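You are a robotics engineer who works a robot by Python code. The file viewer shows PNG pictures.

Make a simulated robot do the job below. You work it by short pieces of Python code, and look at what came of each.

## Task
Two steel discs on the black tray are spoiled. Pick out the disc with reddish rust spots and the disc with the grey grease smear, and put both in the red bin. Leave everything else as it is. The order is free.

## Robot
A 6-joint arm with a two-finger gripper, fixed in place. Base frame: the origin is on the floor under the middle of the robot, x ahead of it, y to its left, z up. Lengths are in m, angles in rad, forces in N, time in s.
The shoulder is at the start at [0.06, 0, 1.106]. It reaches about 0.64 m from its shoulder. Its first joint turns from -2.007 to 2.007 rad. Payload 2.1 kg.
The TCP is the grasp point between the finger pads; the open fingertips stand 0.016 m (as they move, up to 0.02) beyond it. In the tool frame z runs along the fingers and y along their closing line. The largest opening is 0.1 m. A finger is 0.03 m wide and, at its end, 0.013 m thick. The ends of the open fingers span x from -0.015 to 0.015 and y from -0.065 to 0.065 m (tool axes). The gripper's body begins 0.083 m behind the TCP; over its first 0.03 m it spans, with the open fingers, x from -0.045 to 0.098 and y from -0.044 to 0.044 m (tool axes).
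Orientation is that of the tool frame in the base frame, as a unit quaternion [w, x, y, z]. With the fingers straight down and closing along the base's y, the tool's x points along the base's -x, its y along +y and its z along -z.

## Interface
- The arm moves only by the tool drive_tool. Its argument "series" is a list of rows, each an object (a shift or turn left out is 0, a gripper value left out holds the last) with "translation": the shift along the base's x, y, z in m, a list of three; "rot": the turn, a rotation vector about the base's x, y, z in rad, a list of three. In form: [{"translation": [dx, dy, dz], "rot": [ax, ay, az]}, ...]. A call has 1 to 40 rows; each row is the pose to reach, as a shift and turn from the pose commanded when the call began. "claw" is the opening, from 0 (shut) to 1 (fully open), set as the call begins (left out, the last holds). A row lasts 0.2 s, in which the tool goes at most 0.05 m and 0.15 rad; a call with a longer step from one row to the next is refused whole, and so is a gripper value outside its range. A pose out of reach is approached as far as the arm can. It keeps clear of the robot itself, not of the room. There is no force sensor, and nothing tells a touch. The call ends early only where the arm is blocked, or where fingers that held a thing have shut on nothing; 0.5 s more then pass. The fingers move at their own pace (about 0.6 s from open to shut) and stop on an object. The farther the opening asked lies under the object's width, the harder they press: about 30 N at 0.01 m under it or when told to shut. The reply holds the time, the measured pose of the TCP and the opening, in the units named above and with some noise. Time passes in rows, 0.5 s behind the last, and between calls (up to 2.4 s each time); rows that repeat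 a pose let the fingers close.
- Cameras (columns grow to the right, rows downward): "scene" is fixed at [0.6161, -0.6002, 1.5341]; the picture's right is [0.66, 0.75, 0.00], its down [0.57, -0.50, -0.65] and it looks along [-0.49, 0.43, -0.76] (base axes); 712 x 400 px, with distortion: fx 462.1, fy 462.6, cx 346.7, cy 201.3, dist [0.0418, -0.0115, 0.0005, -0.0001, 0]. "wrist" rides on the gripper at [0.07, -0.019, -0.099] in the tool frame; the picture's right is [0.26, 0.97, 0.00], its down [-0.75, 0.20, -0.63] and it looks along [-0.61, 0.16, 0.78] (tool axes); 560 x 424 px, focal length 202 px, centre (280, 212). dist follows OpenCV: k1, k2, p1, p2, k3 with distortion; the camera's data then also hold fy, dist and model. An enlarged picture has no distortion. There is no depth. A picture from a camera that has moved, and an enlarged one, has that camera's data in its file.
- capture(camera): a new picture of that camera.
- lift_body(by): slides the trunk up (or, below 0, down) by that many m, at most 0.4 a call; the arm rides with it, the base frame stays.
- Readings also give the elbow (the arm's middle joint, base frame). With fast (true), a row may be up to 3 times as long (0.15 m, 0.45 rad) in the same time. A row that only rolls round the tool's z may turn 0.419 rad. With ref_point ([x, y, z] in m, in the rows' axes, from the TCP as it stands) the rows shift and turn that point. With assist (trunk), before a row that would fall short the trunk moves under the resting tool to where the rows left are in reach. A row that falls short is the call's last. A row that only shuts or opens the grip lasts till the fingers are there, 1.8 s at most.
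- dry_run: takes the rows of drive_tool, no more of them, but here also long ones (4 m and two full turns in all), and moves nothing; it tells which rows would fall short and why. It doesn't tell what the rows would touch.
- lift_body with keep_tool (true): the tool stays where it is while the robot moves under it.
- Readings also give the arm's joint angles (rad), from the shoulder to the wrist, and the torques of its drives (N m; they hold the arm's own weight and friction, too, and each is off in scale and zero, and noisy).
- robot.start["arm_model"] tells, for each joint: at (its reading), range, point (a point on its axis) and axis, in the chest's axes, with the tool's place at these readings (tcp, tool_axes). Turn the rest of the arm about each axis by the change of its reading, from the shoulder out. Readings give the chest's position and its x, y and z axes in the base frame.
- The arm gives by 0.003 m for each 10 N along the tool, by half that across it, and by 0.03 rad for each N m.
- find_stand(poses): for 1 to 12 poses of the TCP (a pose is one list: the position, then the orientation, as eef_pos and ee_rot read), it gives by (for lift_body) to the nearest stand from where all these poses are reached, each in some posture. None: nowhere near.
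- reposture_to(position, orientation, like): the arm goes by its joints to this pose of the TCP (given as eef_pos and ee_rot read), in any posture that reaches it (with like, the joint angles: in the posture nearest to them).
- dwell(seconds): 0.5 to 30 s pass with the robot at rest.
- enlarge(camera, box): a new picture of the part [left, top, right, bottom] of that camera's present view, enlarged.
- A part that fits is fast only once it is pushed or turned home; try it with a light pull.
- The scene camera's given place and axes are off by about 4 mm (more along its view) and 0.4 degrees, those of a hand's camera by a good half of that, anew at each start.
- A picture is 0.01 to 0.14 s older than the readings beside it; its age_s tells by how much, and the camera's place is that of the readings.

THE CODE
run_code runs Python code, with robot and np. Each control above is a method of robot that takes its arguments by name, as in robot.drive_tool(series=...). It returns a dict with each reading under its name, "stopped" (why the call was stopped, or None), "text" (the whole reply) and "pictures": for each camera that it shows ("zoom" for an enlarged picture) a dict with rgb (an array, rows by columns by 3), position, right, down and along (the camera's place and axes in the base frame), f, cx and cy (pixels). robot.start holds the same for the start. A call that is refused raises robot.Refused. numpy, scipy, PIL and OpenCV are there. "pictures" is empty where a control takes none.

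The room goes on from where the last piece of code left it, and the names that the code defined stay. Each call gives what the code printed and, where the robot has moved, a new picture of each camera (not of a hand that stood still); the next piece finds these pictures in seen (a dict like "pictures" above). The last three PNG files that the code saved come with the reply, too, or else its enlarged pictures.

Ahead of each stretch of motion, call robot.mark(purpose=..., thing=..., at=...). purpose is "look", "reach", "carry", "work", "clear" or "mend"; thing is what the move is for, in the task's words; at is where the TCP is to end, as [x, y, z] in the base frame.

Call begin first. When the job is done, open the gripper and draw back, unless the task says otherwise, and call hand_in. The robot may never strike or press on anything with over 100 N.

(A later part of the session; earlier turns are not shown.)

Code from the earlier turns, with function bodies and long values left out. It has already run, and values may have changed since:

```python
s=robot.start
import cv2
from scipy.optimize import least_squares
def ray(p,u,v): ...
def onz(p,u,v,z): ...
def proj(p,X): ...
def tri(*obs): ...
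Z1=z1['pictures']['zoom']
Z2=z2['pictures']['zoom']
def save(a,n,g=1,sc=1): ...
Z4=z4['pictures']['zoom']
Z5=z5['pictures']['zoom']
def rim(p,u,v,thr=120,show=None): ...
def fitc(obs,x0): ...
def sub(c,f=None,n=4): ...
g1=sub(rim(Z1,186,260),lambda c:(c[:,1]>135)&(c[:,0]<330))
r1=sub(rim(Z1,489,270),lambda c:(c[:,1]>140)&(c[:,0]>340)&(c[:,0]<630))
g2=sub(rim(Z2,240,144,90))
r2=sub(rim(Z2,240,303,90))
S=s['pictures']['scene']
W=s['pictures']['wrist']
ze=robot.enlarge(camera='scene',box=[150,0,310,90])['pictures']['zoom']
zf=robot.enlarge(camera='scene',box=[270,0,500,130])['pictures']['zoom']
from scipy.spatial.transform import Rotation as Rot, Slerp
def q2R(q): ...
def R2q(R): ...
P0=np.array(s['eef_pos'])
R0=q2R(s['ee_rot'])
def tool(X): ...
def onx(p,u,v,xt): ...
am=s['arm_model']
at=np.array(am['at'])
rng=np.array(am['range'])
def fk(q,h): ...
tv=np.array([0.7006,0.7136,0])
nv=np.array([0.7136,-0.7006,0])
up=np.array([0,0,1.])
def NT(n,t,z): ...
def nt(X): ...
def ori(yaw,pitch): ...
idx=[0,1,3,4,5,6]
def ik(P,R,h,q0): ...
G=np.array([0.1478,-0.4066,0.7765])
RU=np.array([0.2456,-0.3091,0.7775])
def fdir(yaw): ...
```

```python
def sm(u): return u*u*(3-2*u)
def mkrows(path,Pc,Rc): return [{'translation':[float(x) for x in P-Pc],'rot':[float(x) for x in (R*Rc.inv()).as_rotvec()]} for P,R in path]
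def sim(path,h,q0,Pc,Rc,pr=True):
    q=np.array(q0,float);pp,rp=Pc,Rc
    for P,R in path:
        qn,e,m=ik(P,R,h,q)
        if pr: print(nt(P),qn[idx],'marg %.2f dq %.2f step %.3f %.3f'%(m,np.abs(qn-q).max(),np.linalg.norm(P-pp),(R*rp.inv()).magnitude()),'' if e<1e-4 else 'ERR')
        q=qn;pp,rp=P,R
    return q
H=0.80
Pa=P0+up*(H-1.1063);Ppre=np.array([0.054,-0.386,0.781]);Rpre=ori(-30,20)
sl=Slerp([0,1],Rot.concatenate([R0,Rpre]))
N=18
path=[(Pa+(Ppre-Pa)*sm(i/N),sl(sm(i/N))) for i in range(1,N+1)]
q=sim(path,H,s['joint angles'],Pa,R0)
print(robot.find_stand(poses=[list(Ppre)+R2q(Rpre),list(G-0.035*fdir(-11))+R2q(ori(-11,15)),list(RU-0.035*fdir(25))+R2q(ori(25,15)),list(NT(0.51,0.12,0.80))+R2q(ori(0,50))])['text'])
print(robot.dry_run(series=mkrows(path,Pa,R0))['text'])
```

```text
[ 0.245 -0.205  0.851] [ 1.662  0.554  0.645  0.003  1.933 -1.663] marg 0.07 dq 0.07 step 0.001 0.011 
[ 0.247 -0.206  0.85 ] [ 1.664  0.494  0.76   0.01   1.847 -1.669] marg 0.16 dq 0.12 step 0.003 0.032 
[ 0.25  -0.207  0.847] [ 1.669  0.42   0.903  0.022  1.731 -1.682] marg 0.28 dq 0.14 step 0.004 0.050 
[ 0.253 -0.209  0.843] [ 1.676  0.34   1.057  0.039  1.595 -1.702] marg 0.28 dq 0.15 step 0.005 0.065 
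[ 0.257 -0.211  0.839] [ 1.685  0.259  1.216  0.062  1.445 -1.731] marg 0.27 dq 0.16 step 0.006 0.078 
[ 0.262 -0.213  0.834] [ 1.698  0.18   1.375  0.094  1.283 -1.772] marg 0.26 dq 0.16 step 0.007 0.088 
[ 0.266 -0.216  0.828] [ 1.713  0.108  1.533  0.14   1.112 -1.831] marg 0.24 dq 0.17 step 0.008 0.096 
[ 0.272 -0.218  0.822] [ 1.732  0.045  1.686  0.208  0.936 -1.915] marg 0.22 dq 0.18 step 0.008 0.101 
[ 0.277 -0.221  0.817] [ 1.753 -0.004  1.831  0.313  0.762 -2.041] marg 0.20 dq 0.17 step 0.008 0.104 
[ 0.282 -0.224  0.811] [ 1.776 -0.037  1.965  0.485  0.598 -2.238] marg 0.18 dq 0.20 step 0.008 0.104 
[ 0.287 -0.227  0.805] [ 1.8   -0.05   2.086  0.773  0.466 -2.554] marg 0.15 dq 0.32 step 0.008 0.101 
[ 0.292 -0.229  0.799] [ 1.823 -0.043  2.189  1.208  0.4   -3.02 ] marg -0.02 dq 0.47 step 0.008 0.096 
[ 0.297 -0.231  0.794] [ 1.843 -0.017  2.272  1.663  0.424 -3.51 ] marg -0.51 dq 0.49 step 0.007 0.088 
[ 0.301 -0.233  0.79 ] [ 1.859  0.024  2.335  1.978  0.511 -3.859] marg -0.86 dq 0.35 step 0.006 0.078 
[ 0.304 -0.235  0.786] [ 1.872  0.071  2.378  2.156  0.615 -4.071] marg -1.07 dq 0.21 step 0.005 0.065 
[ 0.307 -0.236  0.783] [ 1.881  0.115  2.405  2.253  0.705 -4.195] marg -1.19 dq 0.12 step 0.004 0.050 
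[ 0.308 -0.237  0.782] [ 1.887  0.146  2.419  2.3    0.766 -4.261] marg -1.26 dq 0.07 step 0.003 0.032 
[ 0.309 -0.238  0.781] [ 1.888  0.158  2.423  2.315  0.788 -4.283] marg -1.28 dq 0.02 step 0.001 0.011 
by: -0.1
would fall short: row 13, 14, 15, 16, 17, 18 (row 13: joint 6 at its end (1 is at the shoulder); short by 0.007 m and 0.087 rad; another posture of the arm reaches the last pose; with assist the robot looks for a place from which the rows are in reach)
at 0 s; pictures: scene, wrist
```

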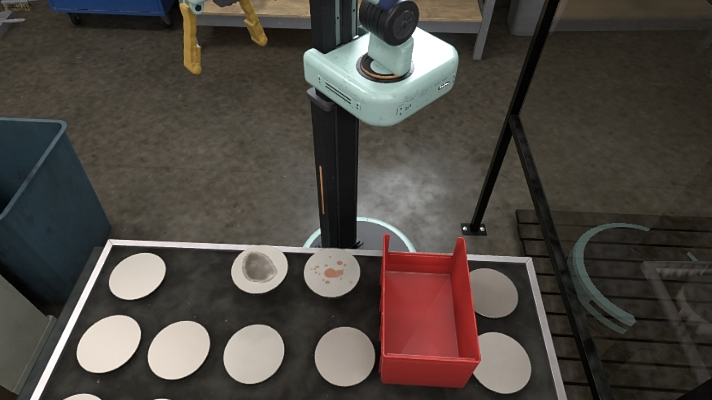

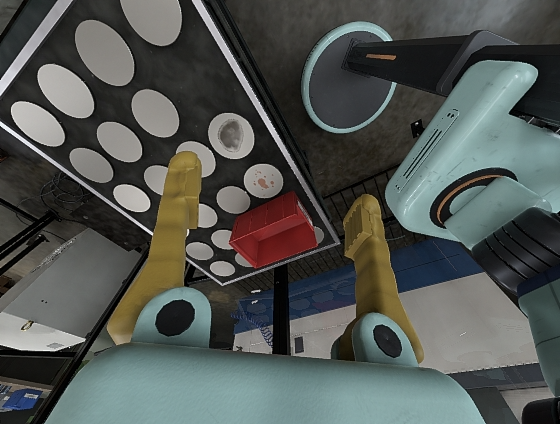

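```python
qpre,e,m=ik(Ppre,Rpre,H,[1.888,0.158,0,2.423,-0.83,-0.79,-1.14]);print(qpre,e,m)
qs=np.array(s['joint angles'])
def jpath(qa,qb,h,N,ease=sm):
    return [fk(qa+(qb-qa)*ease(i/N),h)[:2] for i in range(1,N+1)]
for N in (16,17,20):
    path=jpath(qs,qpre,H,N)
    p0,r0,_=fk(qs,H)
    if N==17: sim(path,H,qs,p0,r0)
    print(N,robot.dry_run(series=mkrows(path,p0,r0))['text'])
```

```text
[ 1.888  0.158  0.     2.423 -0.827 -0.787 -1.141] 7.074041646738167e-12 0.06678684831190851
16 every row is in reach
[ 0.245 -0.21   0.85 ] [ 1.665  0.588  0.589 -0.008  1.951 -1.658] marg 0.06 dq 0.03 step 0.005 0.019 
[ 0.246 -0.223  0.845] [ 1.672  0.575  0.642 -0.032  1.873 -1.643] marg 0.13 dq 0.08 step 0.013 0.052 
[ 0.247 -0.242  0.838] [ 1.682  0.556  0.724 -0.068  1.751 -1.62 ] marg 0.26 dq 0.12 step 0.021 0.080 
[ 0.246 -0.266  0.83 ] [ 1.695  0.531  0.83  -0.116  1.592 -1.59 ] marg 0.26 dq 0.16 step 0.026 0.100 
[ 0.244 -0.293  0.821] [ 1.71   0.501  0.957 -0.173  1.402 -1.554] marg 0.24 dq 0.19 step 0.028 0.113 
[ 0.242 -0.319  0.814] [ 1.727  0.468  1.1   -0.236  1.188 -1.514] marg 0.23 dq 0.21 step 0.027 0.121 
[ 0.24  -0.342  0.807] [ 1.746  0.432  1.254 -0.305  0.958 -1.47 ] marg 0.21 dq 0.23 step 0.024 0.123 
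[ 0.242 -0.358  0.802] [ 1.766  0.394  1.415 -0.377  0.718 -1.425] marg 0.19 dq 0.24 step 0.017 0.124 
[ 0.248 -0.366  0.797] [ 1.785  0.356  1.578 -0.45   0.474 -1.379] marg 0.17 dq 0.24 step 0.011 0.125 
[ 0.257 -0.363  0.791] [ 1.805  0.318  1.739 -0.522  0.233 -1.334] marg 0.15 dq 0.24 step 0.011 0.128 
[ 0.269 -0.351  0.786] [ 1.824  0.282  1.894 -0.591  0.003 -1.29 ] marg 0.13 dq 0.23 step 0.018 0.130 
[ 0.281 -0.33   0.782] [ 1.841  0.248  2.036 -0.654 -0.21  -1.25 ] marg 0.11 dq 0.21 step 0.024 0.130 
[ 0.292 -0.305  0.779] [ 1.856  0.219  2.163 -0.711 -0.4   -1.214] marg 0.10 dq 0.19 step 0.027 0.125 
[ 0.3   -0.28   0.778] [ 1.869  0.194  2.27  -0.759 -0.559 -1.184] marg 0.09 dq 0.16 step 0.027 0.112 
[ 0.305 -0.258  0.779] [ 1.879  0.174  2.352 -0.795 -0.682 -1.161] marg 0.08 dq 0.12 step 0.023 0.091 
[ 0.308 -0.243  0.78 ] [ 1.886  0.162  2.404 -0.819 -0.76  -1.146] marg 0.07 dq 0.08 step 0.015 0.061 
[ 0.309 -0.238  0.781] [ 1.888  0.158  2.423 -0.827 -0.787 -1.141] marg 0.07 dq 0.03 step 0.006 0.022 
17 every row is in reach
20 every row is in reach
at 0 s; pictures: scene, wrist
```

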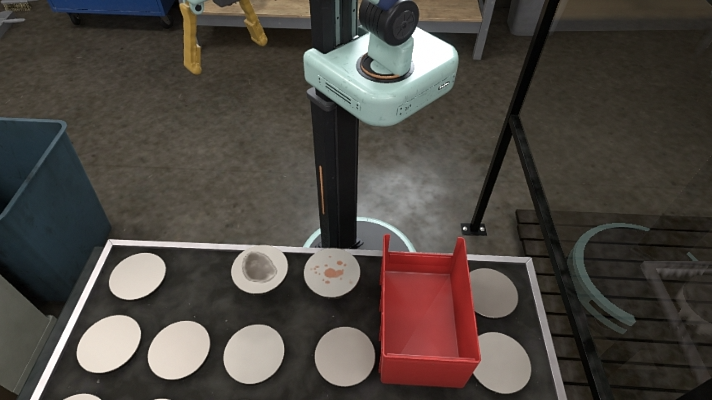

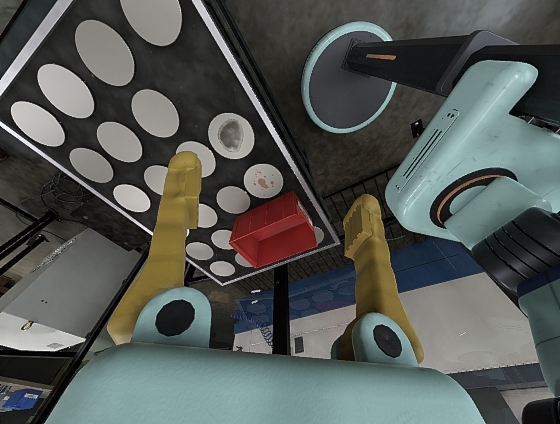

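```python
def hyb(P,qw,h,q0):
    def mk(v): return np.array([v[0],v[1],0,v[2],*qw])
    o=least_squares(lambda v:fk(mk(v),h)[0]-P,np.array(q0)[[0,1,3]]);return mk(o.x)
def hpath(Ps,qws,h,q0):
    out=[];q=q0
    for P,qw in zip(Ps,qws):
        q=hyb(P,qw,h,q);out.append(fk(q,h)[:2])
    return out
N=16
us=[sm(i/N) for i in range(1,N+1)]
p0,r0,_=fk(qs,H)
path=hpath([p0+(Ppre-p0)*u for u in us],[qs[4:]+(qpre-qs)[4:]*np.array([u*u,u,u*u]) for u in us],H,qs)
sim(path,H,qs,p0,r0)
rows1=mkrows(path,p0,r0)
print(robot.dry_run(series=rows1)['text'])
for P,R in path: print(nt(R.apply([0,0,1])),nt(R.apply([1,0,0])))
```

```text
[ 0.246 -0.206  0.851] [ 1.662  0.571  0.615 -0.     1.948 -1.663] marg 0.06 dq 0.04 step 0.001 0.009 
[ 0.248 -0.207  0.849] [ 1.658  0.512  0.732 -0.002  1.86  -1.662] marg 0.15 dq 0.12 step 0.003 0.029 
[ 0.251 -0.209  0.845] [ 1.65   0.425  0.901 -0.007  1.724 -1.659] marg 0.28 dq 0.17 step 0.005 0.055 
[ 0.255 -0.211  0.841] [ 1.636  0.32   1.101 -0.02   1.547 -1.65 ] marg 0.32 dq 0.20 step 0.006 0.083 
[ 0.26  -0.213  0.836] [ 1.614  0.207  1.318 -0.044  1.337 -1.635] marg 0.34 dq 0.22 step 0.008 0.109 
[ 0.265 -0.216  0.83 ] [ 1.588  0.097  1.539 -0.083  1.104 -1.611] marg 0.37 dq 0.23 step 0.009 0.129 
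[ 0.271 -0.219  0.823] [ 1.563  0.     1.755 -0.137  0.854 -1.577] marg 0.31 dq 0.25 step 0.009 0.140 
[ 0.277 -0.222  0.817] [ 1.549 -0.073  1.953 -0.207  0.596 -1.532] marg 0.24 dq 0.26 step 0.009 0.142 
[ 0.283 -0.225  0.81 ] [ 1.556 -0.113  2.124 -0.291  0.338 -1.479] marg 0.20 dq 0.26 step 0.009 0.134 
[ 0.289 -0.228  0.803] [ 1.588 -0.118  2.259 -0.386  0.088 -1.419] marg 0.20 dq 0.25 step 0.009 0.120 
[ 0.294 -0.23   0.797] [ 1.642 -0.09   2.353 -0.488 -0.146 -1.355] marg 0.21 dq 0.23 step 0.009 0.106 
[ 0.299 -0.233  0.792] [ 1.71  -0.037  2.408 -0.589 -0.355 -1.291] marg 0.16 dq 0.21 step 0.008 0.096 
[ 0.303 -0.235  0.788] [ 1.778  0.028  2.432 -0.681 -0.532 -1.233] marg 0.13 dq 0.18 step 0.006 0.089 
[ 0.306 -0.236  0.784] [ 1.836  0.092  2.434 -0.757 -0.669 -1.185] marg 0.12 dq 0.14 step 0.005 0.078 
[ 0.308 -0.237  0.782] [ 1.874  0.139  2.427 -0.808 -0.756 -1.152] marg 0.08 dq 0.09 step 0.003 0.056 
[ 0.309 -0.238  0.781] [ 1.888  0.158  2.423 -0.827 -0.787 -1.141] marg 0.07 dq 0.03 step 0.001 0.021 
every row is in reach
[ 0.005 -0.007 -1.   ] [-0.713 -0.701  0.001]
[ 0.023 -0.03  -0.999] [-0.711 -0.703  0.005]
[ 0.054 -0.075 -0.996] [-0.709 -0.705  0.015]
[ 0.098 -0.144 -0.985] [-0.706 -0.708  0.034]
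[ 0.152 -0.234 -0.96 ] [-0.701 -0.711  0.062]
[ 0.216 -0.335 -0.917] [-0.692 -0.715  0.098]
[ 0.287 -0.433 -0.854] [-0.68  -0.72   0.137]
[ 0.364 -0.516 -0.775] [-0.664 -0.728  0.172]
[ 0.444 -0.572 -0.689] [-0.646 -0.738  0.197]
[ 0.523 -0.599 -0.606] [-0.626 -0.753  0.203]
[ 0.599 -0.598 -0.533] [-0.605 -0.773  0.188]
[ 0.667 -0.577 -0.471] [-0.582 -0.798  0.153]
[ 0.727 -0.544 -0.42 ] [-0.556 -0.824  0.104]
[ 0.773 -0.508 -0.38 ] [-0.53  -0.846  0.053]
[ 0.803 -0.481 -0.352] [-0.509 -0.861  0.015]
[ 0.814 -0.47  -0.342] [-0.5   -0.866 -0.   ]
at 0 s; pictures: scene, wrist
```

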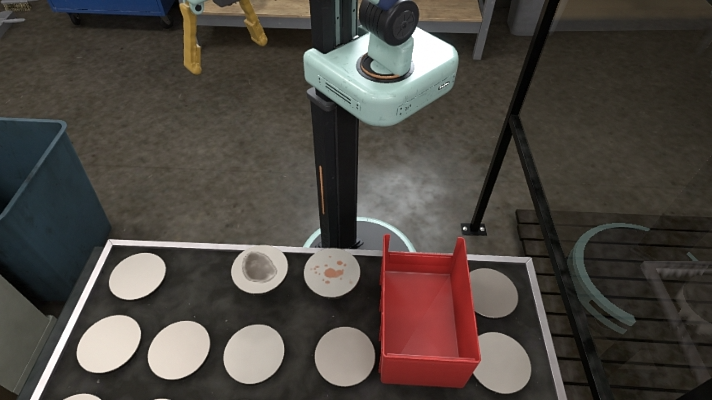

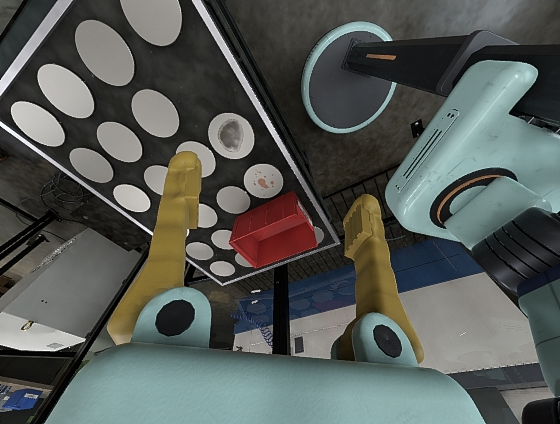

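```python
robot.mark(purpose='reach',thing='disc with the grey grease smear',at=[float(x) for x in Ppre])
r=robot.lift_body(by=-0.306);print(r['text'])
print(robot.dry_run(series=rows1)['text'])
```

```text
t: 4.2
eef_pos: [0.0303, -0.3192, 0.853]
ee_rot: [0.0, 0.0, 1.0, 0.0]
grip_width: 0.1
joint angles: [1.663, 0.593, 0.0, 0.564, 0.0, 1.983, -1.663]
joint torques: [-0.63, -6.39, 0.19, -2.35, -0.09, 0.0, 0.07]
elbow: [0.0477, -0.1456, 0.9638]
trunk travel left (down, up): [-0.435, 0.555]
chest position: [-0.0006, -0.0003, 0.8006]
chest axes: [[1.0, 0.0, 0.0001], [0.0, 1.0, 0.0], [-0.0001, 0.0, 1.0]]
every row is in reach
at 4 s; pictures: scene, wrist
```

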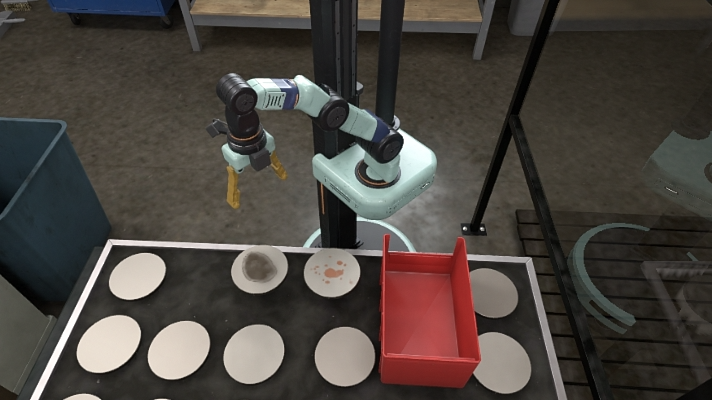

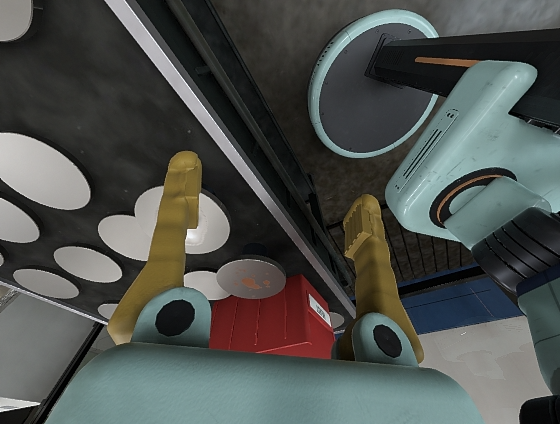

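```python
W2=seen['wrist']
za=robot.enlarge(camera='wrist',box=[110,130,350,312])['pictures']['zoom']
zb=robot.enlarge(camera='scene',box=[160,60,440,217])['pictures']['zoom']
save(za['rgb'],'a.png',0.5,2.4);save(zb['rgb'],'b.png',0.7,2)
```

```text
at 4 s; pictures: a.png, b.png
```

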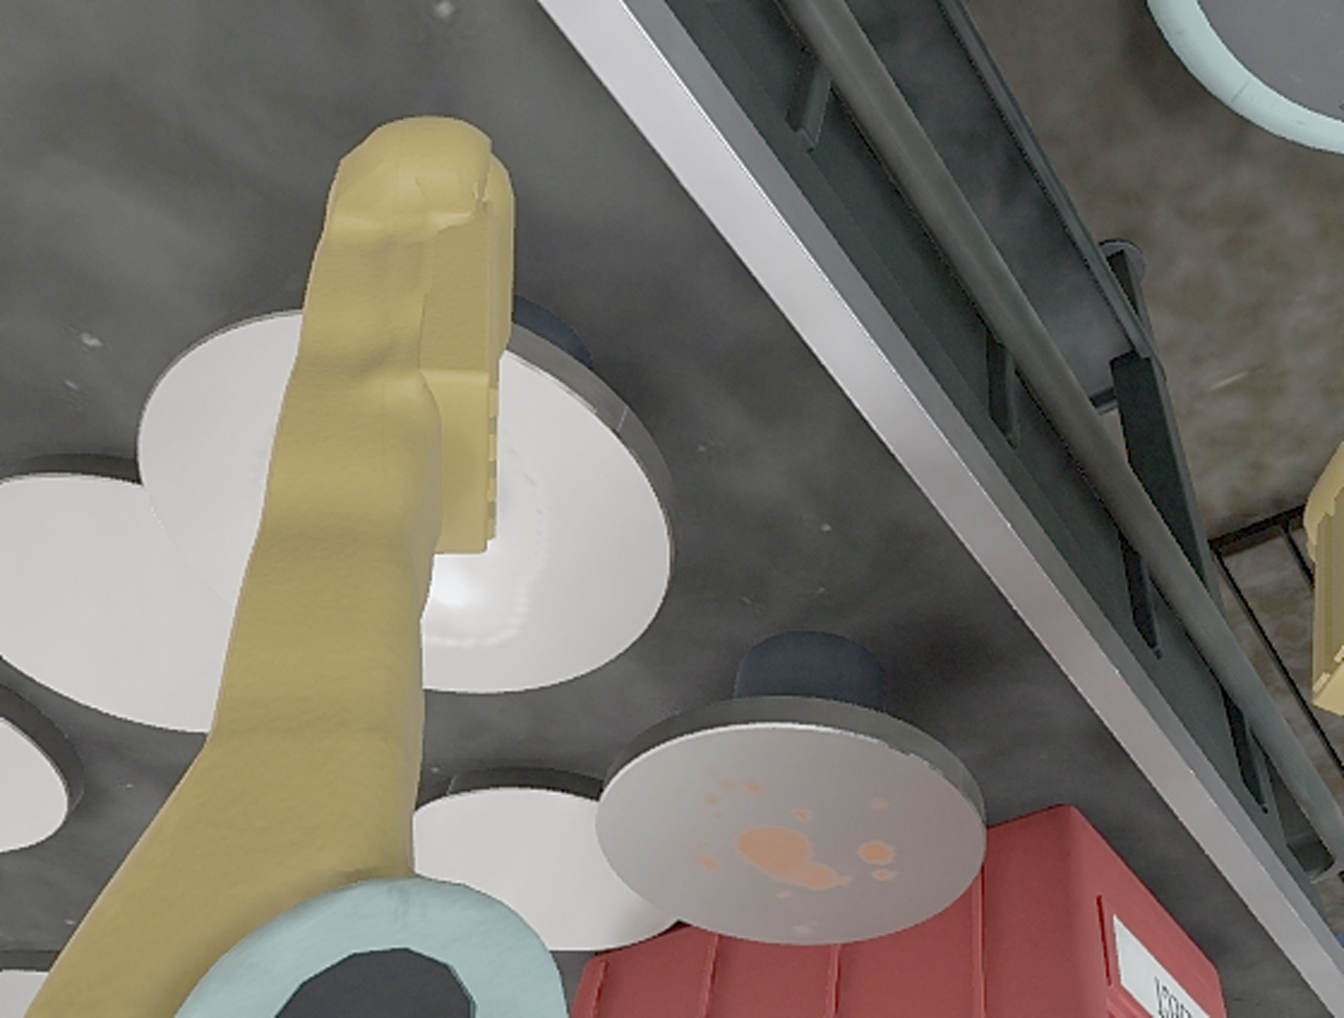

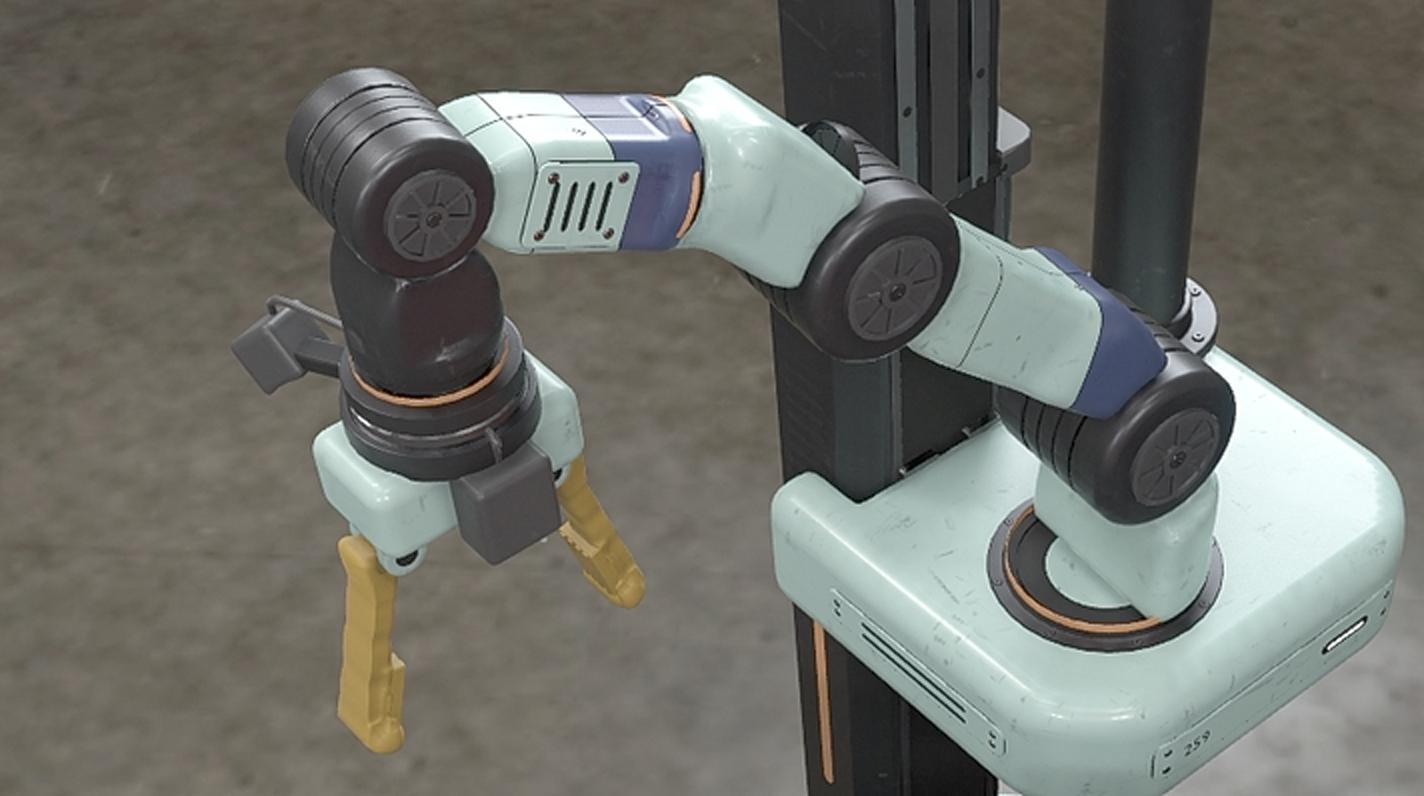

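```python
k=2.4
print('rust spot',tri((za,876/k,852/k),(Z2,324,310)),tri((za,876/k,852/k),(Z1,521.5,159)))
for z in (0.713,0.717,0.721):
    X=np.array([onz(za,u/k,v/k,z) for u,v in((738,668),(755,643),(805,631),(855,642),(884,672))])
    o=least_squares(lambda x:np.linalg.norm(X[:,:2]-x[:2],axis=1)-x[2],[.245,-.309,.02]);print(z,o.x.round(4))
for u,v in((734,695),(887,700)):
    o,d=ray(za,u/k,v/k);d2=d[:2]/np.linalg.norm(d[:2]);w=RU[:2]-o[:2];print('post side',d2[0]*w[1]-d2[1]*w[0])
pts=np.array([(597,820),(640,752),(720,728),(800,723),(900,745),(970,800),(984,850),(930,922),(820,944),(700,928),(625,880)])/k
print(fitc([(za,np.repeat(pts,8,0)),(Z2,r2)],[.245,-.309,.77,.05])[0].round(4).tolist())
pts=np.array([(138,450),(165,375),(240,325),(520,357),(600,418),(660,505),(665,595),(600,668),(490,692)])/k
print(fitc([(za,np.repeat(pts,8,0)),(Z2,g2)],[.146,-.407,.77,.05])[0].round(4).tolist())
for z in (0.728,0.70,0.67,0.64): print(z,'rim',nt(onz(za,620/k,0,z)),nt(onz(za,540/k,0,z)),'rail',nt(onz(za,810/k,0,z)),'rail from start',nt(onz(Z2,300,20,z)))
```

```text
rust spot (array([ 0.246, -0.283,  0.772]), [np.float64(0.0004964658324587861), np.float64(0.0004964658324588601)]) (array([ 0.24 , -0.285,  0.776]), [np.float64(0.0006599560106393534), np.float64(0.0006599560106392853)])
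0.713 [ 0.249 -0.307  0.024]
0.717 [ 0.244 -0.308  0.024]
0.721 [ 0.239 -0.308  0.023]
post side 0.021871788884618423
post side -0.02600053541831036
[0.2491, -0.3069, 0.7723, 0.0545]
[0.15, -0.406, 0.7718, 0.0542]
0.728 rim [ 0.297 -0.243  0.728] [ 0.31  -0.25   0.728] rail [ 0.266 -0.224  0.728] rail from start [ 0.285 -0.203  0.728]
0.7 rim [ 0.308 -0.239  0.7  ] [ 0.323 -0.248  0.7  ] rail [ 0.273 -0.218  0.7  ] rail from start [ 0.289 -0.199  0.7  ]
0.67 rim [ 0.32  -0.236  0.67 ] [ 0.337 -0.246  0.67 ] rail [ 0.281 -0.212  0.67 ] rail from start [ 0.294 -0.195  0.67 ]
0.64 rim [ 0.332 -0.232  0.64 ] [ 0.351 -0.243  0.64 ] rail [ 0.289 -0.206  0.64 ] rail from start [ 0.298 -0.192  0.64 ]
at 4 s; pictures: none, as the robot has not moved
```

```python
Pc=np.array(r['eef_pos']);Rc=q2R(r['ee_rot'])
def go(path,**kw):
    global Pc,Rc,r
    r=robot.drive_tool(series=mkrows(path,Pc,Rc),**kw)
    print(r['text'],r['stopped'])
    Pc,Rc=path[-1]
    print('err',(np.array(r['eef_pos'])-Pc).round(4).tolist(),(q2R(r['ee_rot'])*Rc.inv()).as_rotvec())
go(path,claw=0.4)
```

```text
t: 7.6
eef_pos: [0.0559, -0.385, 0.7786]
ee_rot: [0.079, -0.111, 0.811, -0.569]
grip_width: 0.0402
joint angles: [1.885, 0.159, 0.0, 2.428, -0.82, -0.792, -1.147]
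joint torques: [-0.25, -4.12, -0.03, -3.1, 0.2, -0.98, 0.13]
elbow: [0.0417, -0.0587, 1.0085]
joints allow a turn about the tool's z of: [4.014, -1.745]
trunk travel left (down, up): [-0.435, 0.555]
chest position: [-0.0006, -0.0003, 0.8009]
chest axes: [[1.0, 0.0, 0.0], [0.0, 1.0, 0.0], [0.0, 0.0, 1.0]] None
err [0.0019, 0.001, -0.0024] [-0.002 -0.002  0.002]
at 8 s; pictures: scene, wrist
```

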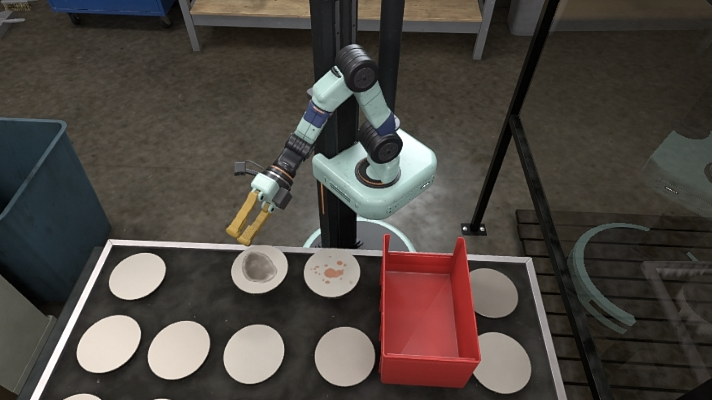

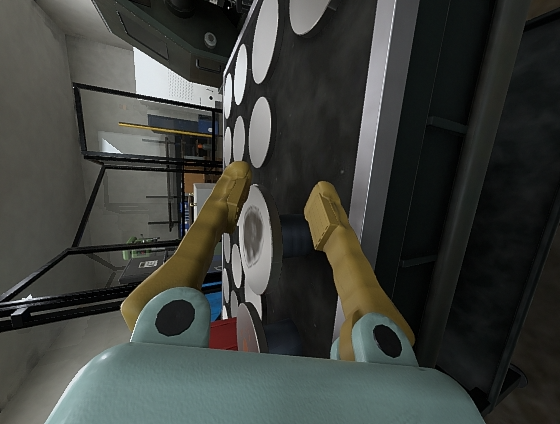

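```python
zc=robot.enlarge(camera='wrist',box=[185,150,385,302])['pictures']['zoom']
save(zc['rgb'],'a.png',0.55,2.4)
zd=robot.enlarge(camera='scene',box=[170,140,440,292])['pictures']['zoom'];save(zd['rgb'],'b.png',0.7,2)
```

```text
at 8 s; pictures: a.png, b.png
```

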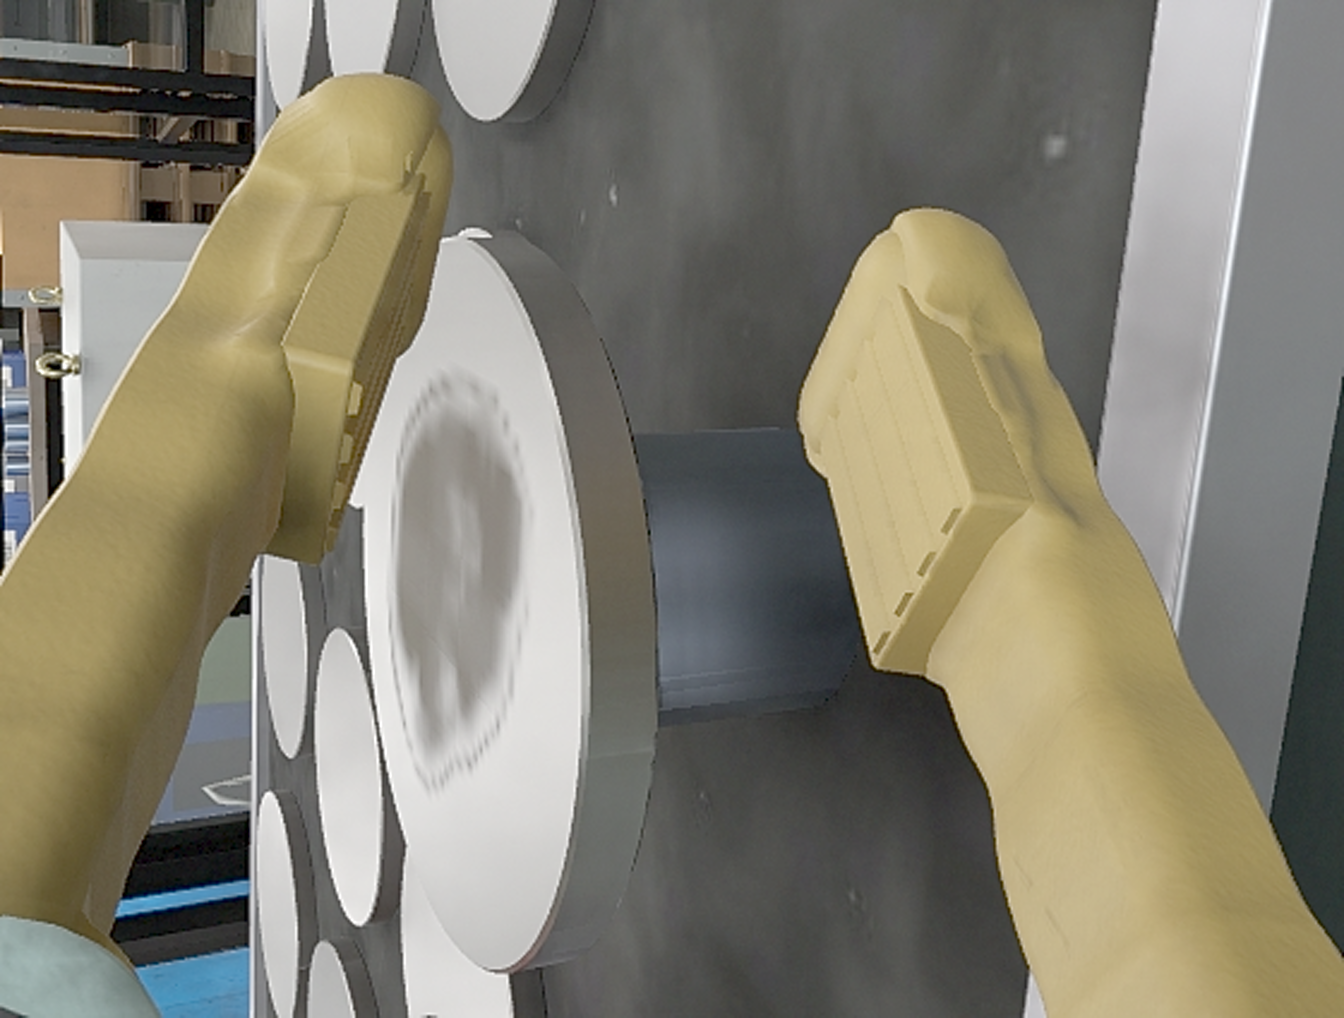

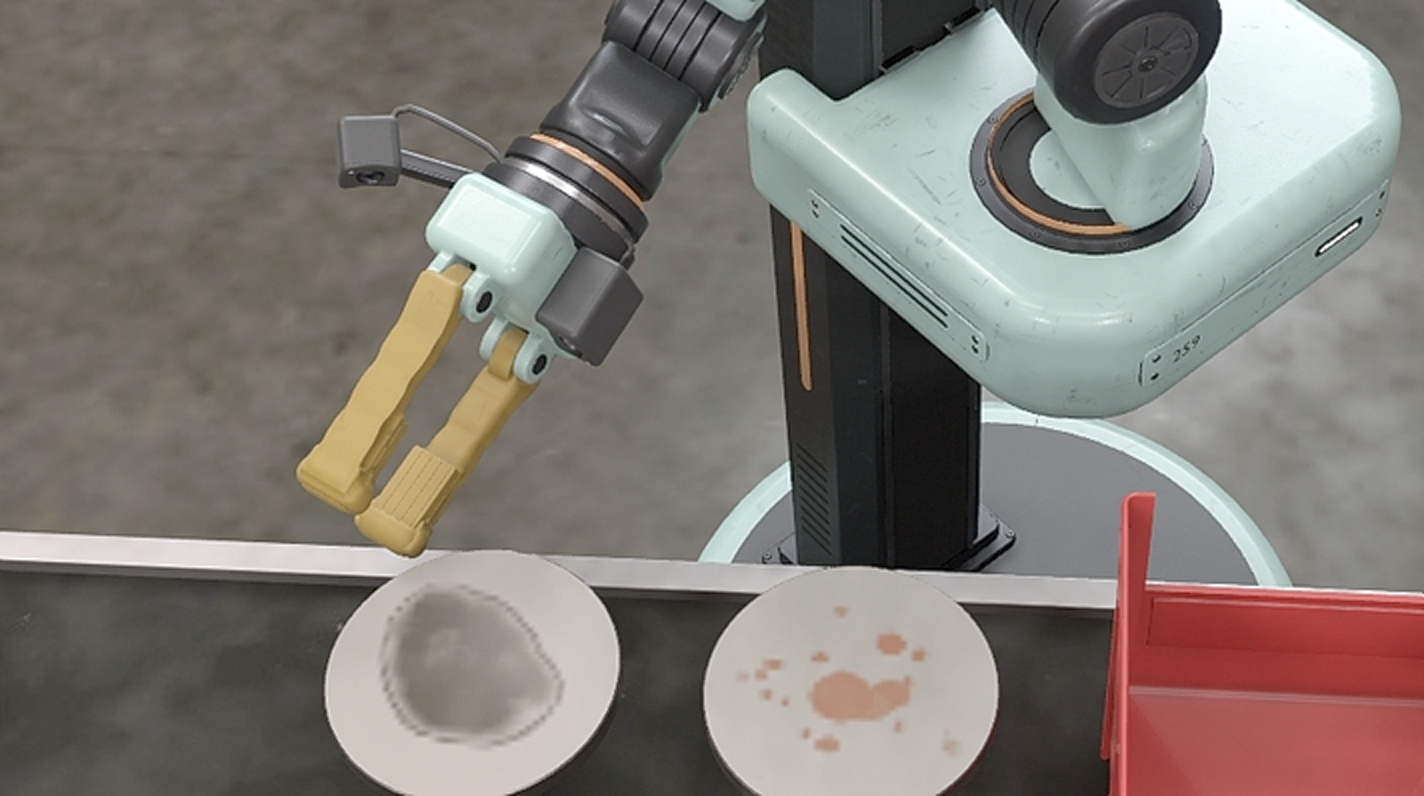

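```python
top=np.array([(470,237),(507,280),(540,360),(568,470),(585,600),(587,720),(575,850),(545,940),(505,969),(460,945),(420,885),(388,760),(370,620)])/k
def fit_img(obs,x0,fixr=None):
    th=np.linspace(0,2*np.pi,1500)
    def res(x):
        rr=x[3] if fixr is None else fixr
        C=np.c_[x[0]+rr*np.cos(th),x[1]+rr*np.sin(th),np.full_like(th,x[2])];out=[]
        for p,pts,w in obs:
            c=proj(p,C).astype(np.float32);dd=np.linalg.norm(x[:3]-p['position'])
            out+= [w*cv2.pointPolygonTest(c,(float(u),float(v)),True)/p['f']/np.sqrt(len(pts)) for u,v in pts]
        return out
    o=least_squares(res,x0,diff_step=1e-4);return o.x.round(4).tolist(),o.cost
print(fit_img([(zc,top,1),(za,pts,1),(Z2,g2,1)],[.149,-.406,.773,.054]))
print(fit_img([(zc,top,1),(za,pts,1),(Z2,g2,1),(Z1,g1,1)],[.149,-.406,.773,.054]))
f=fit_img([(zc,top,1)],[.149,-.406,.773,.054],0.054);print(f)
o,d=ray(zc,657/k,620/k);c=np.array(f[0][:2])
ts=np.linspace(0.05,0.2,3000);X=o+ts[:,None]*d;i=np.argmax(np.linalg.norm(X[:,:2]-c,axis=1)<0.0545);print('bottom',X[i].round(4).tolist())
Pm=np.array(r['eef_pos']);Rm=q2R(r['ee_rot'])
def ontool(p,u,v,x):
    o,d=ray(p,u,v);o=Rm.inv().apply(o-Pm);d=Rm.inv().apply(d);return (o+d*(x-o[0])/d[0]).round(4).tolist()
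for uv in((422,178),(355,368),(900,288),(968,500),(438,115),(893,225),(380,73),(925,208)): print(uv,ontool(zc,uv[0]/k,uv[1]/k,0.0115))
for u,v in((700,431),(700,720)):
    o,d=ray(zc,u/k,v/k);d2=d[:2]/np.linalg.norm(d[:2]);w=c-o[:2];print('post side',d2[0]*w[1]-d2[1]*w[0])
print('scene TCP px',proj(zd,Pm+Rm.apply([[0,-0.027,0.018],[0,0.027,0.018],[-0.013,-0.031,-0.075],[-0.013,0.031,-0.075]]))*2)
```

```text
([0.1503, -0.4065, 0.7712, 0.0548], np.float64(6.053973316609702e-06))
([0.149, -0.4061, 0.7718, 0.0545], np.float64(1.6389012895371872e-05))
([0.1467, -0.4046, 0.7724, 0.054], np.float64(1.1882296849796919e-06))
bottom [0.0995, -0.3773, 0.7635]
(422, 178) [0.0115, -0.0232, 0.0015]
(355, 368) [0.0115, -0.0245, -0.0253]
(900, 288) [0.0115, 0.0197, 0.0016]
(968, 500) [0.0115, 0.0206, -0.0259]
(438, 115) [0.0115, -0.0232, 0.0131]
(893, 225) [0.0115, 0.0208, 0.0128]
(380, 73) [0.0115, -0.0292, 0.0184]
(925, 208) [0.0115, 0.025, 0.0179]
post side 0.023275371401981854
post side -0.02346299272888258
scene TCP px [[331.068 498.07 ]
 [386.699 542.8  ]
 [491.747 304.757]
 [545.013 365.918]]
at 8 s; pictures: none, as the robot has not moved
```

```python
G=np.array([0.148,-0.4055,0.7675]);H=0.8008
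Pc=Pm.copy()
Pg=G-0.043*fdir(-12)+up*0.0027;Rg=ori(-12,12)
N=8;path=[]
for i in range(1,N+1):
    u=sm(i/N);w=sm(min(1,i/N*1.5))
    P=Pc+(Pg-Pc)*u-fdir(-20)*0.007*np.sin(np.pi*u);P[2]=Pc[2]+(Pg[2]-Pc[2])*w
    path.append((P,ori(-30+18*u,20-8*w)))
sim(path,H,r['joint angles'],Pc,Rc)
for P,R in path:
    T=P+R.apply([[x,0.027,0.02] for x in np.linspace(-.015,.015,7)]);print('post gap %.4f'%(np.linalg.norm(T[:,:2]-G[:2],axis=1).min()-0.024))
t=robot.dry_run(series=mkrows(path,Pc,Rc))['text'];print(t)
if 'every row' in t:
    robot.mark(purpose='reach',thing='disc with the grey grease smear',at=[float(x) for x in Pg])
    go(path)
    zc=robot.enlarge(camera='wrist',box=[165,100,405,282])['pictures']['zoom'];save(zc['rgb'],'a.png',0.55,2.4)
```

```text
[ 0.31  -0.233  0.778] [ 1.885  0.175  2.448 -0.803 -0.832 -1.183] marg 0.07 dq 0.04 step 0.003 0.019 
[ 0.312 -0.225  0.776] [ 1.896  0.202  2.475 -0.81  -0.915 -1.223] marg 0.06 dq 0.08 step 0.008 0.047 
[ 0.316 -0.215  0.774] [ 1.907  0.242  2.5   -0.829 -1.015 -1.269] marg 0.05 dq 0.10 step 0.011 0.063 
[ 0.322 -0.204  0.772] [ 1.908  0.287  2.511 -0.857 -1.102 -1.306] marg 0.05 dq 0.09 step 0.013 0.067 
[ 0.33  -0.193  0.77 ] [ 1.896  0.321  2.503 -0.89  -1.149 -1.32 ] marg 0.06 dq 0.05 step 0.013 0.061 
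[ 0.339 -0.185  0.77 ] [ 1.875  0.334  2.482 -0.923 -1.153 -1.307] marg 0.08 dq 0.03 step 0.012 0.050 
[ 0.345 -0.179  0.77 ] [ 1.857  0.343  2.463 -0.945 -1.151 -1.294] marg 0.10 dq 0.02 step 0.009 0.036 
[ 0.348 -0.177  0.77 ] [ 1.85   0.347  2.455 -0.953 -1.151 -1.289] marg 0.10 dq 0.01 step 0.003 0.013 
post gap 0.0503
post gap 0.0442
post gap 0.0359
post gap 0.0267
post gap 0.0179
post gap 0.0117
post gap 0.0071
post gap 0.0051
every row is in reach
t: 9.6
eef_pos: [0.1214, -0.3696, 0.7715]
ee_rot: [0.181, -0.224, 0.744, -0.603]
grip_width: 0.0402
joint angles: [1.861, 0.337, 0.0, 2.452, -0.967, -1.147, -1.278]
joint torques: [-0.15, -4.05, 0.24, -2.48, 0.17, -1.11, 0.07]
elbow: [0.0308, -0.0963, 0.9946]
joints allow a turn about the tool's z of: [4.189, -1.745]
trunk travel left (down, up): [-0.435, 0.555]
chest position: [-0.0006, -0.0002, 0.8009]
chest axes: [[1.0, 0.0, 0.0001], [0.0, 1.0, -0.0001], [-0.0001, 0.0001, 1.0]] None
err [-0.0028, 0.0001, 0.0013] [-0.001  0.    -0.001]
at 10 s; pictures: scene, wrist, a.png
```

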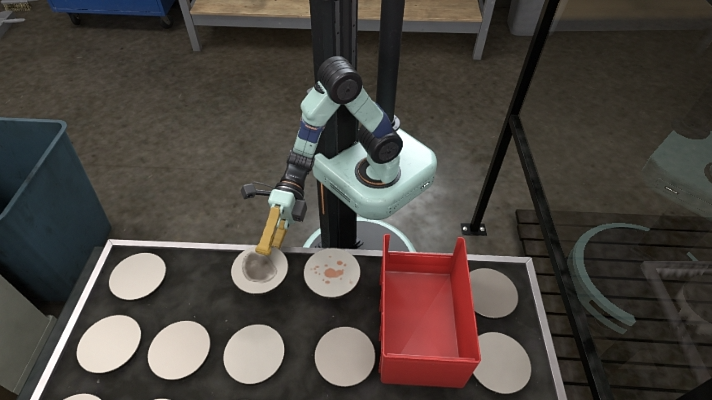

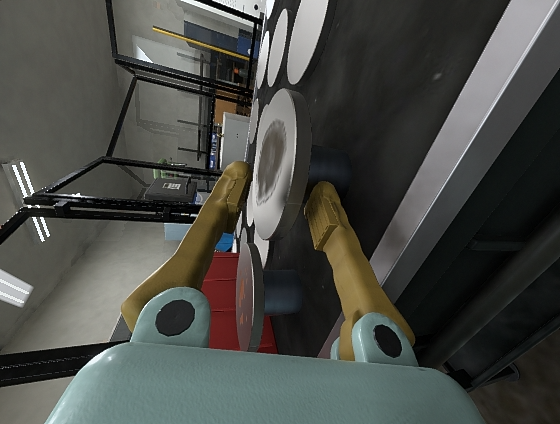

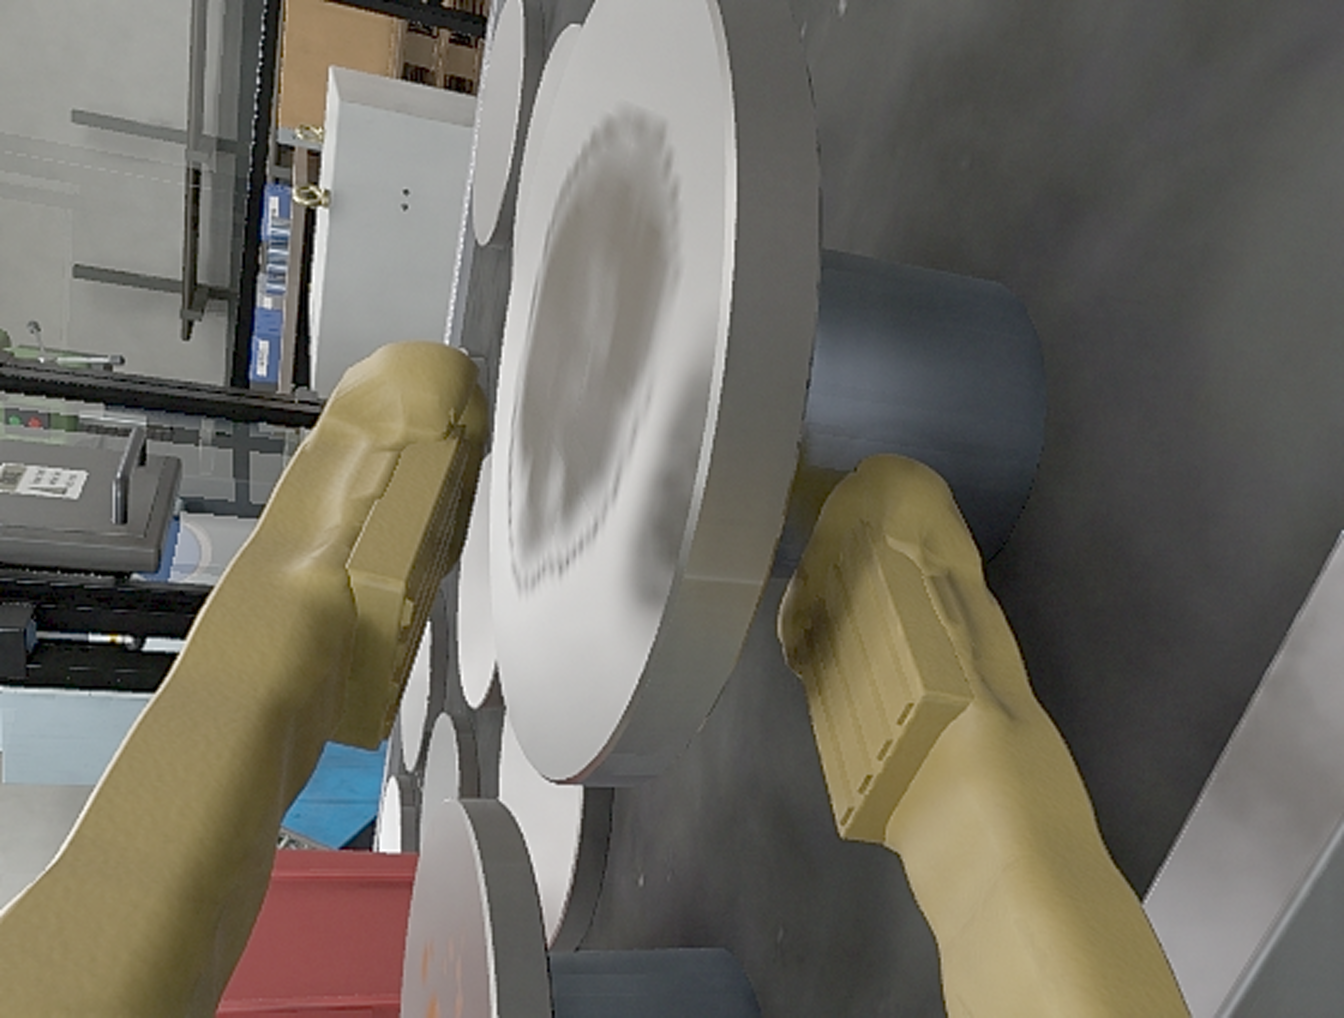

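```python
top2=np.array([(720,10),(736,130),(733,270),(716,440),(685,577),(645,690),(605,755),(562,780),(520,750),(498,640),(496,470),(510,300)])/k
f=fit_img([(zc,top2,1)],[.149,-.406,.773,.054],0.0543);print(f)
print(fit_img([(zc,top2,1),(za,pts,1),(Z2,g2,1)],[.149,-.406,.773,.054]))
Pm=np.array(r['eef_pos']);Rm=q2R(r['ee_rot'])
print('disc centre in tool',Rm.inv().apply(np.array(f[0][:3])-up*0.0045-Pm).round(4).tolist())
print(zc['position'],Pm+Rm.apply([0.07,-0.019,-0.099]))
for z in (0.712,0.715,0.718):
    X=np.array([onz(zc,u/k,v/k,z) for u,v in((1010,290),(1035,330),(1046,400),(1032,485),(995,555))]);print(z,np.linalg.norm(X[:,:2]-f[0][:2],axis=1))
zr=robot.enlarge(camera='wrist',box=[190,230,360,359])['pictures']['zoom'];save(zr['rgb'],'a.png',0.55,2.4)
```

```text
([0.146, -0.4047, 0.7722, 0.054], np.float64(2.1576650615934896e-06))
([0.1506, -0.4066, 0.7706, 0.0551], np.float64(9.943681337552552e-06))
disc centre in tool [-0.0012, -0.0052, 0.0427]
[ 0.012 -0.331  0.81 ] [ 0.012 -0.331  0.811]
0.712 [0.022 0.021 0.021 0.022 0.023]
0.715 [0.024 0.024 0.025 0.026 0.025]
0.718 [0.026 0.027 0.029 0.03  0.029]
at 10 s; pictures: a.png
```

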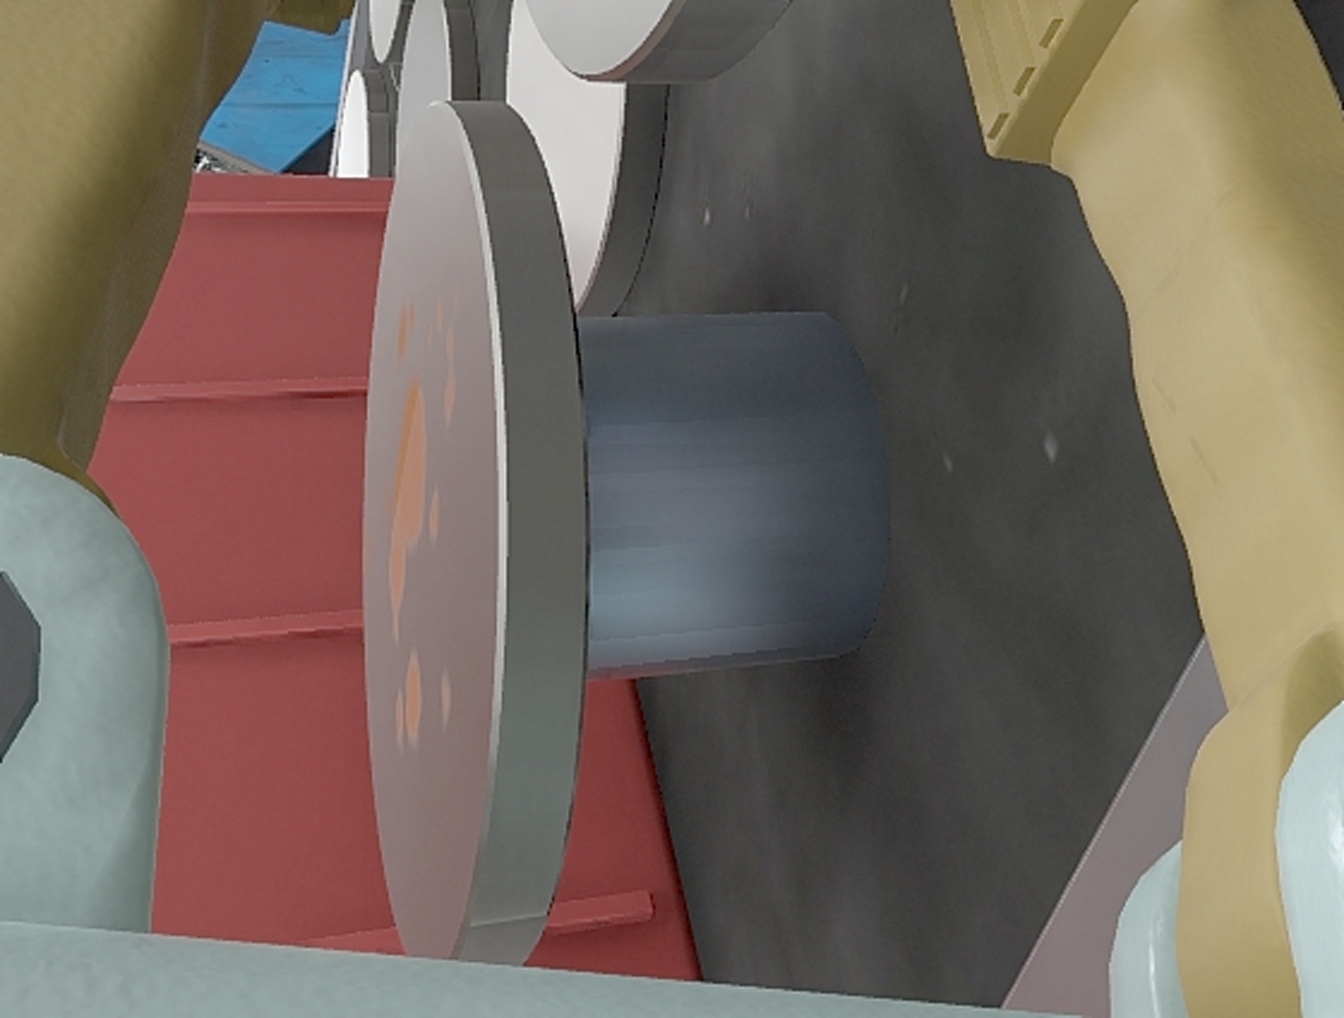

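```python
topr=np.array([(440,102),(470,145),(492,250),(506,400),(508,560),(500,740),(482,880),(420,930),(390,830),(368,680),(364,520),(374,340),(400,170)])/k
print(fit_img([(zr,topr,1)],[.246,-.308,.773,.054],0.0543))
print(fit_img([(zr,topr,1),(Z2,r2,1),(Z1,r1,1)],[.246,-.308,.773,.054],0.0543))
go([(Pc,Rc)],claw=0)
zc=robot.enlarge(camera='wrist',box=[145,70,425,282])['pictures']['zoom'];save(zc['rgb'],'a.png',0.55,2.4)
```

```text
([0.25, -0.3065, 0.7712, 0.054], np.float64(4.067711374851049e-06))
([0.2475, -0.307, 0.7718, 0.054], np.float64(1.7279487980012675e-05))
t: 10.3
eef_pos: [0.1214, -0.3696, 0.7711]
ee_rot: [0.182, -0.225, 0.744, -0.603]
grip_width: 0.0102
joint angles: [1.861, 0.34, 0.0, 2.454, -0.967, -1.15, -1.281]
joint torques: [-0.67, -4.55, 0.17, -2.56, 0.39, -1.35, 0.01]
elbow: [0.0284, -0.0971, 0.9942]
joints allow a turn about the tool's z of: [4.189, -1.745]
trunk travel left (down, up): [-0.435, 0.555]
chest position: [-0.0006, -0.0004, 0.8009]
chest axes: [[1.0, 0.0, 0.0], [0.0, 1.0, 0.0001], [0.0, -0.0001, 1.0]] None
err [-0.0028, 0.0001, 0.0009] [-0.001  0.     0.002]
at 10 s; pictures: scene, wrist, a.png
```

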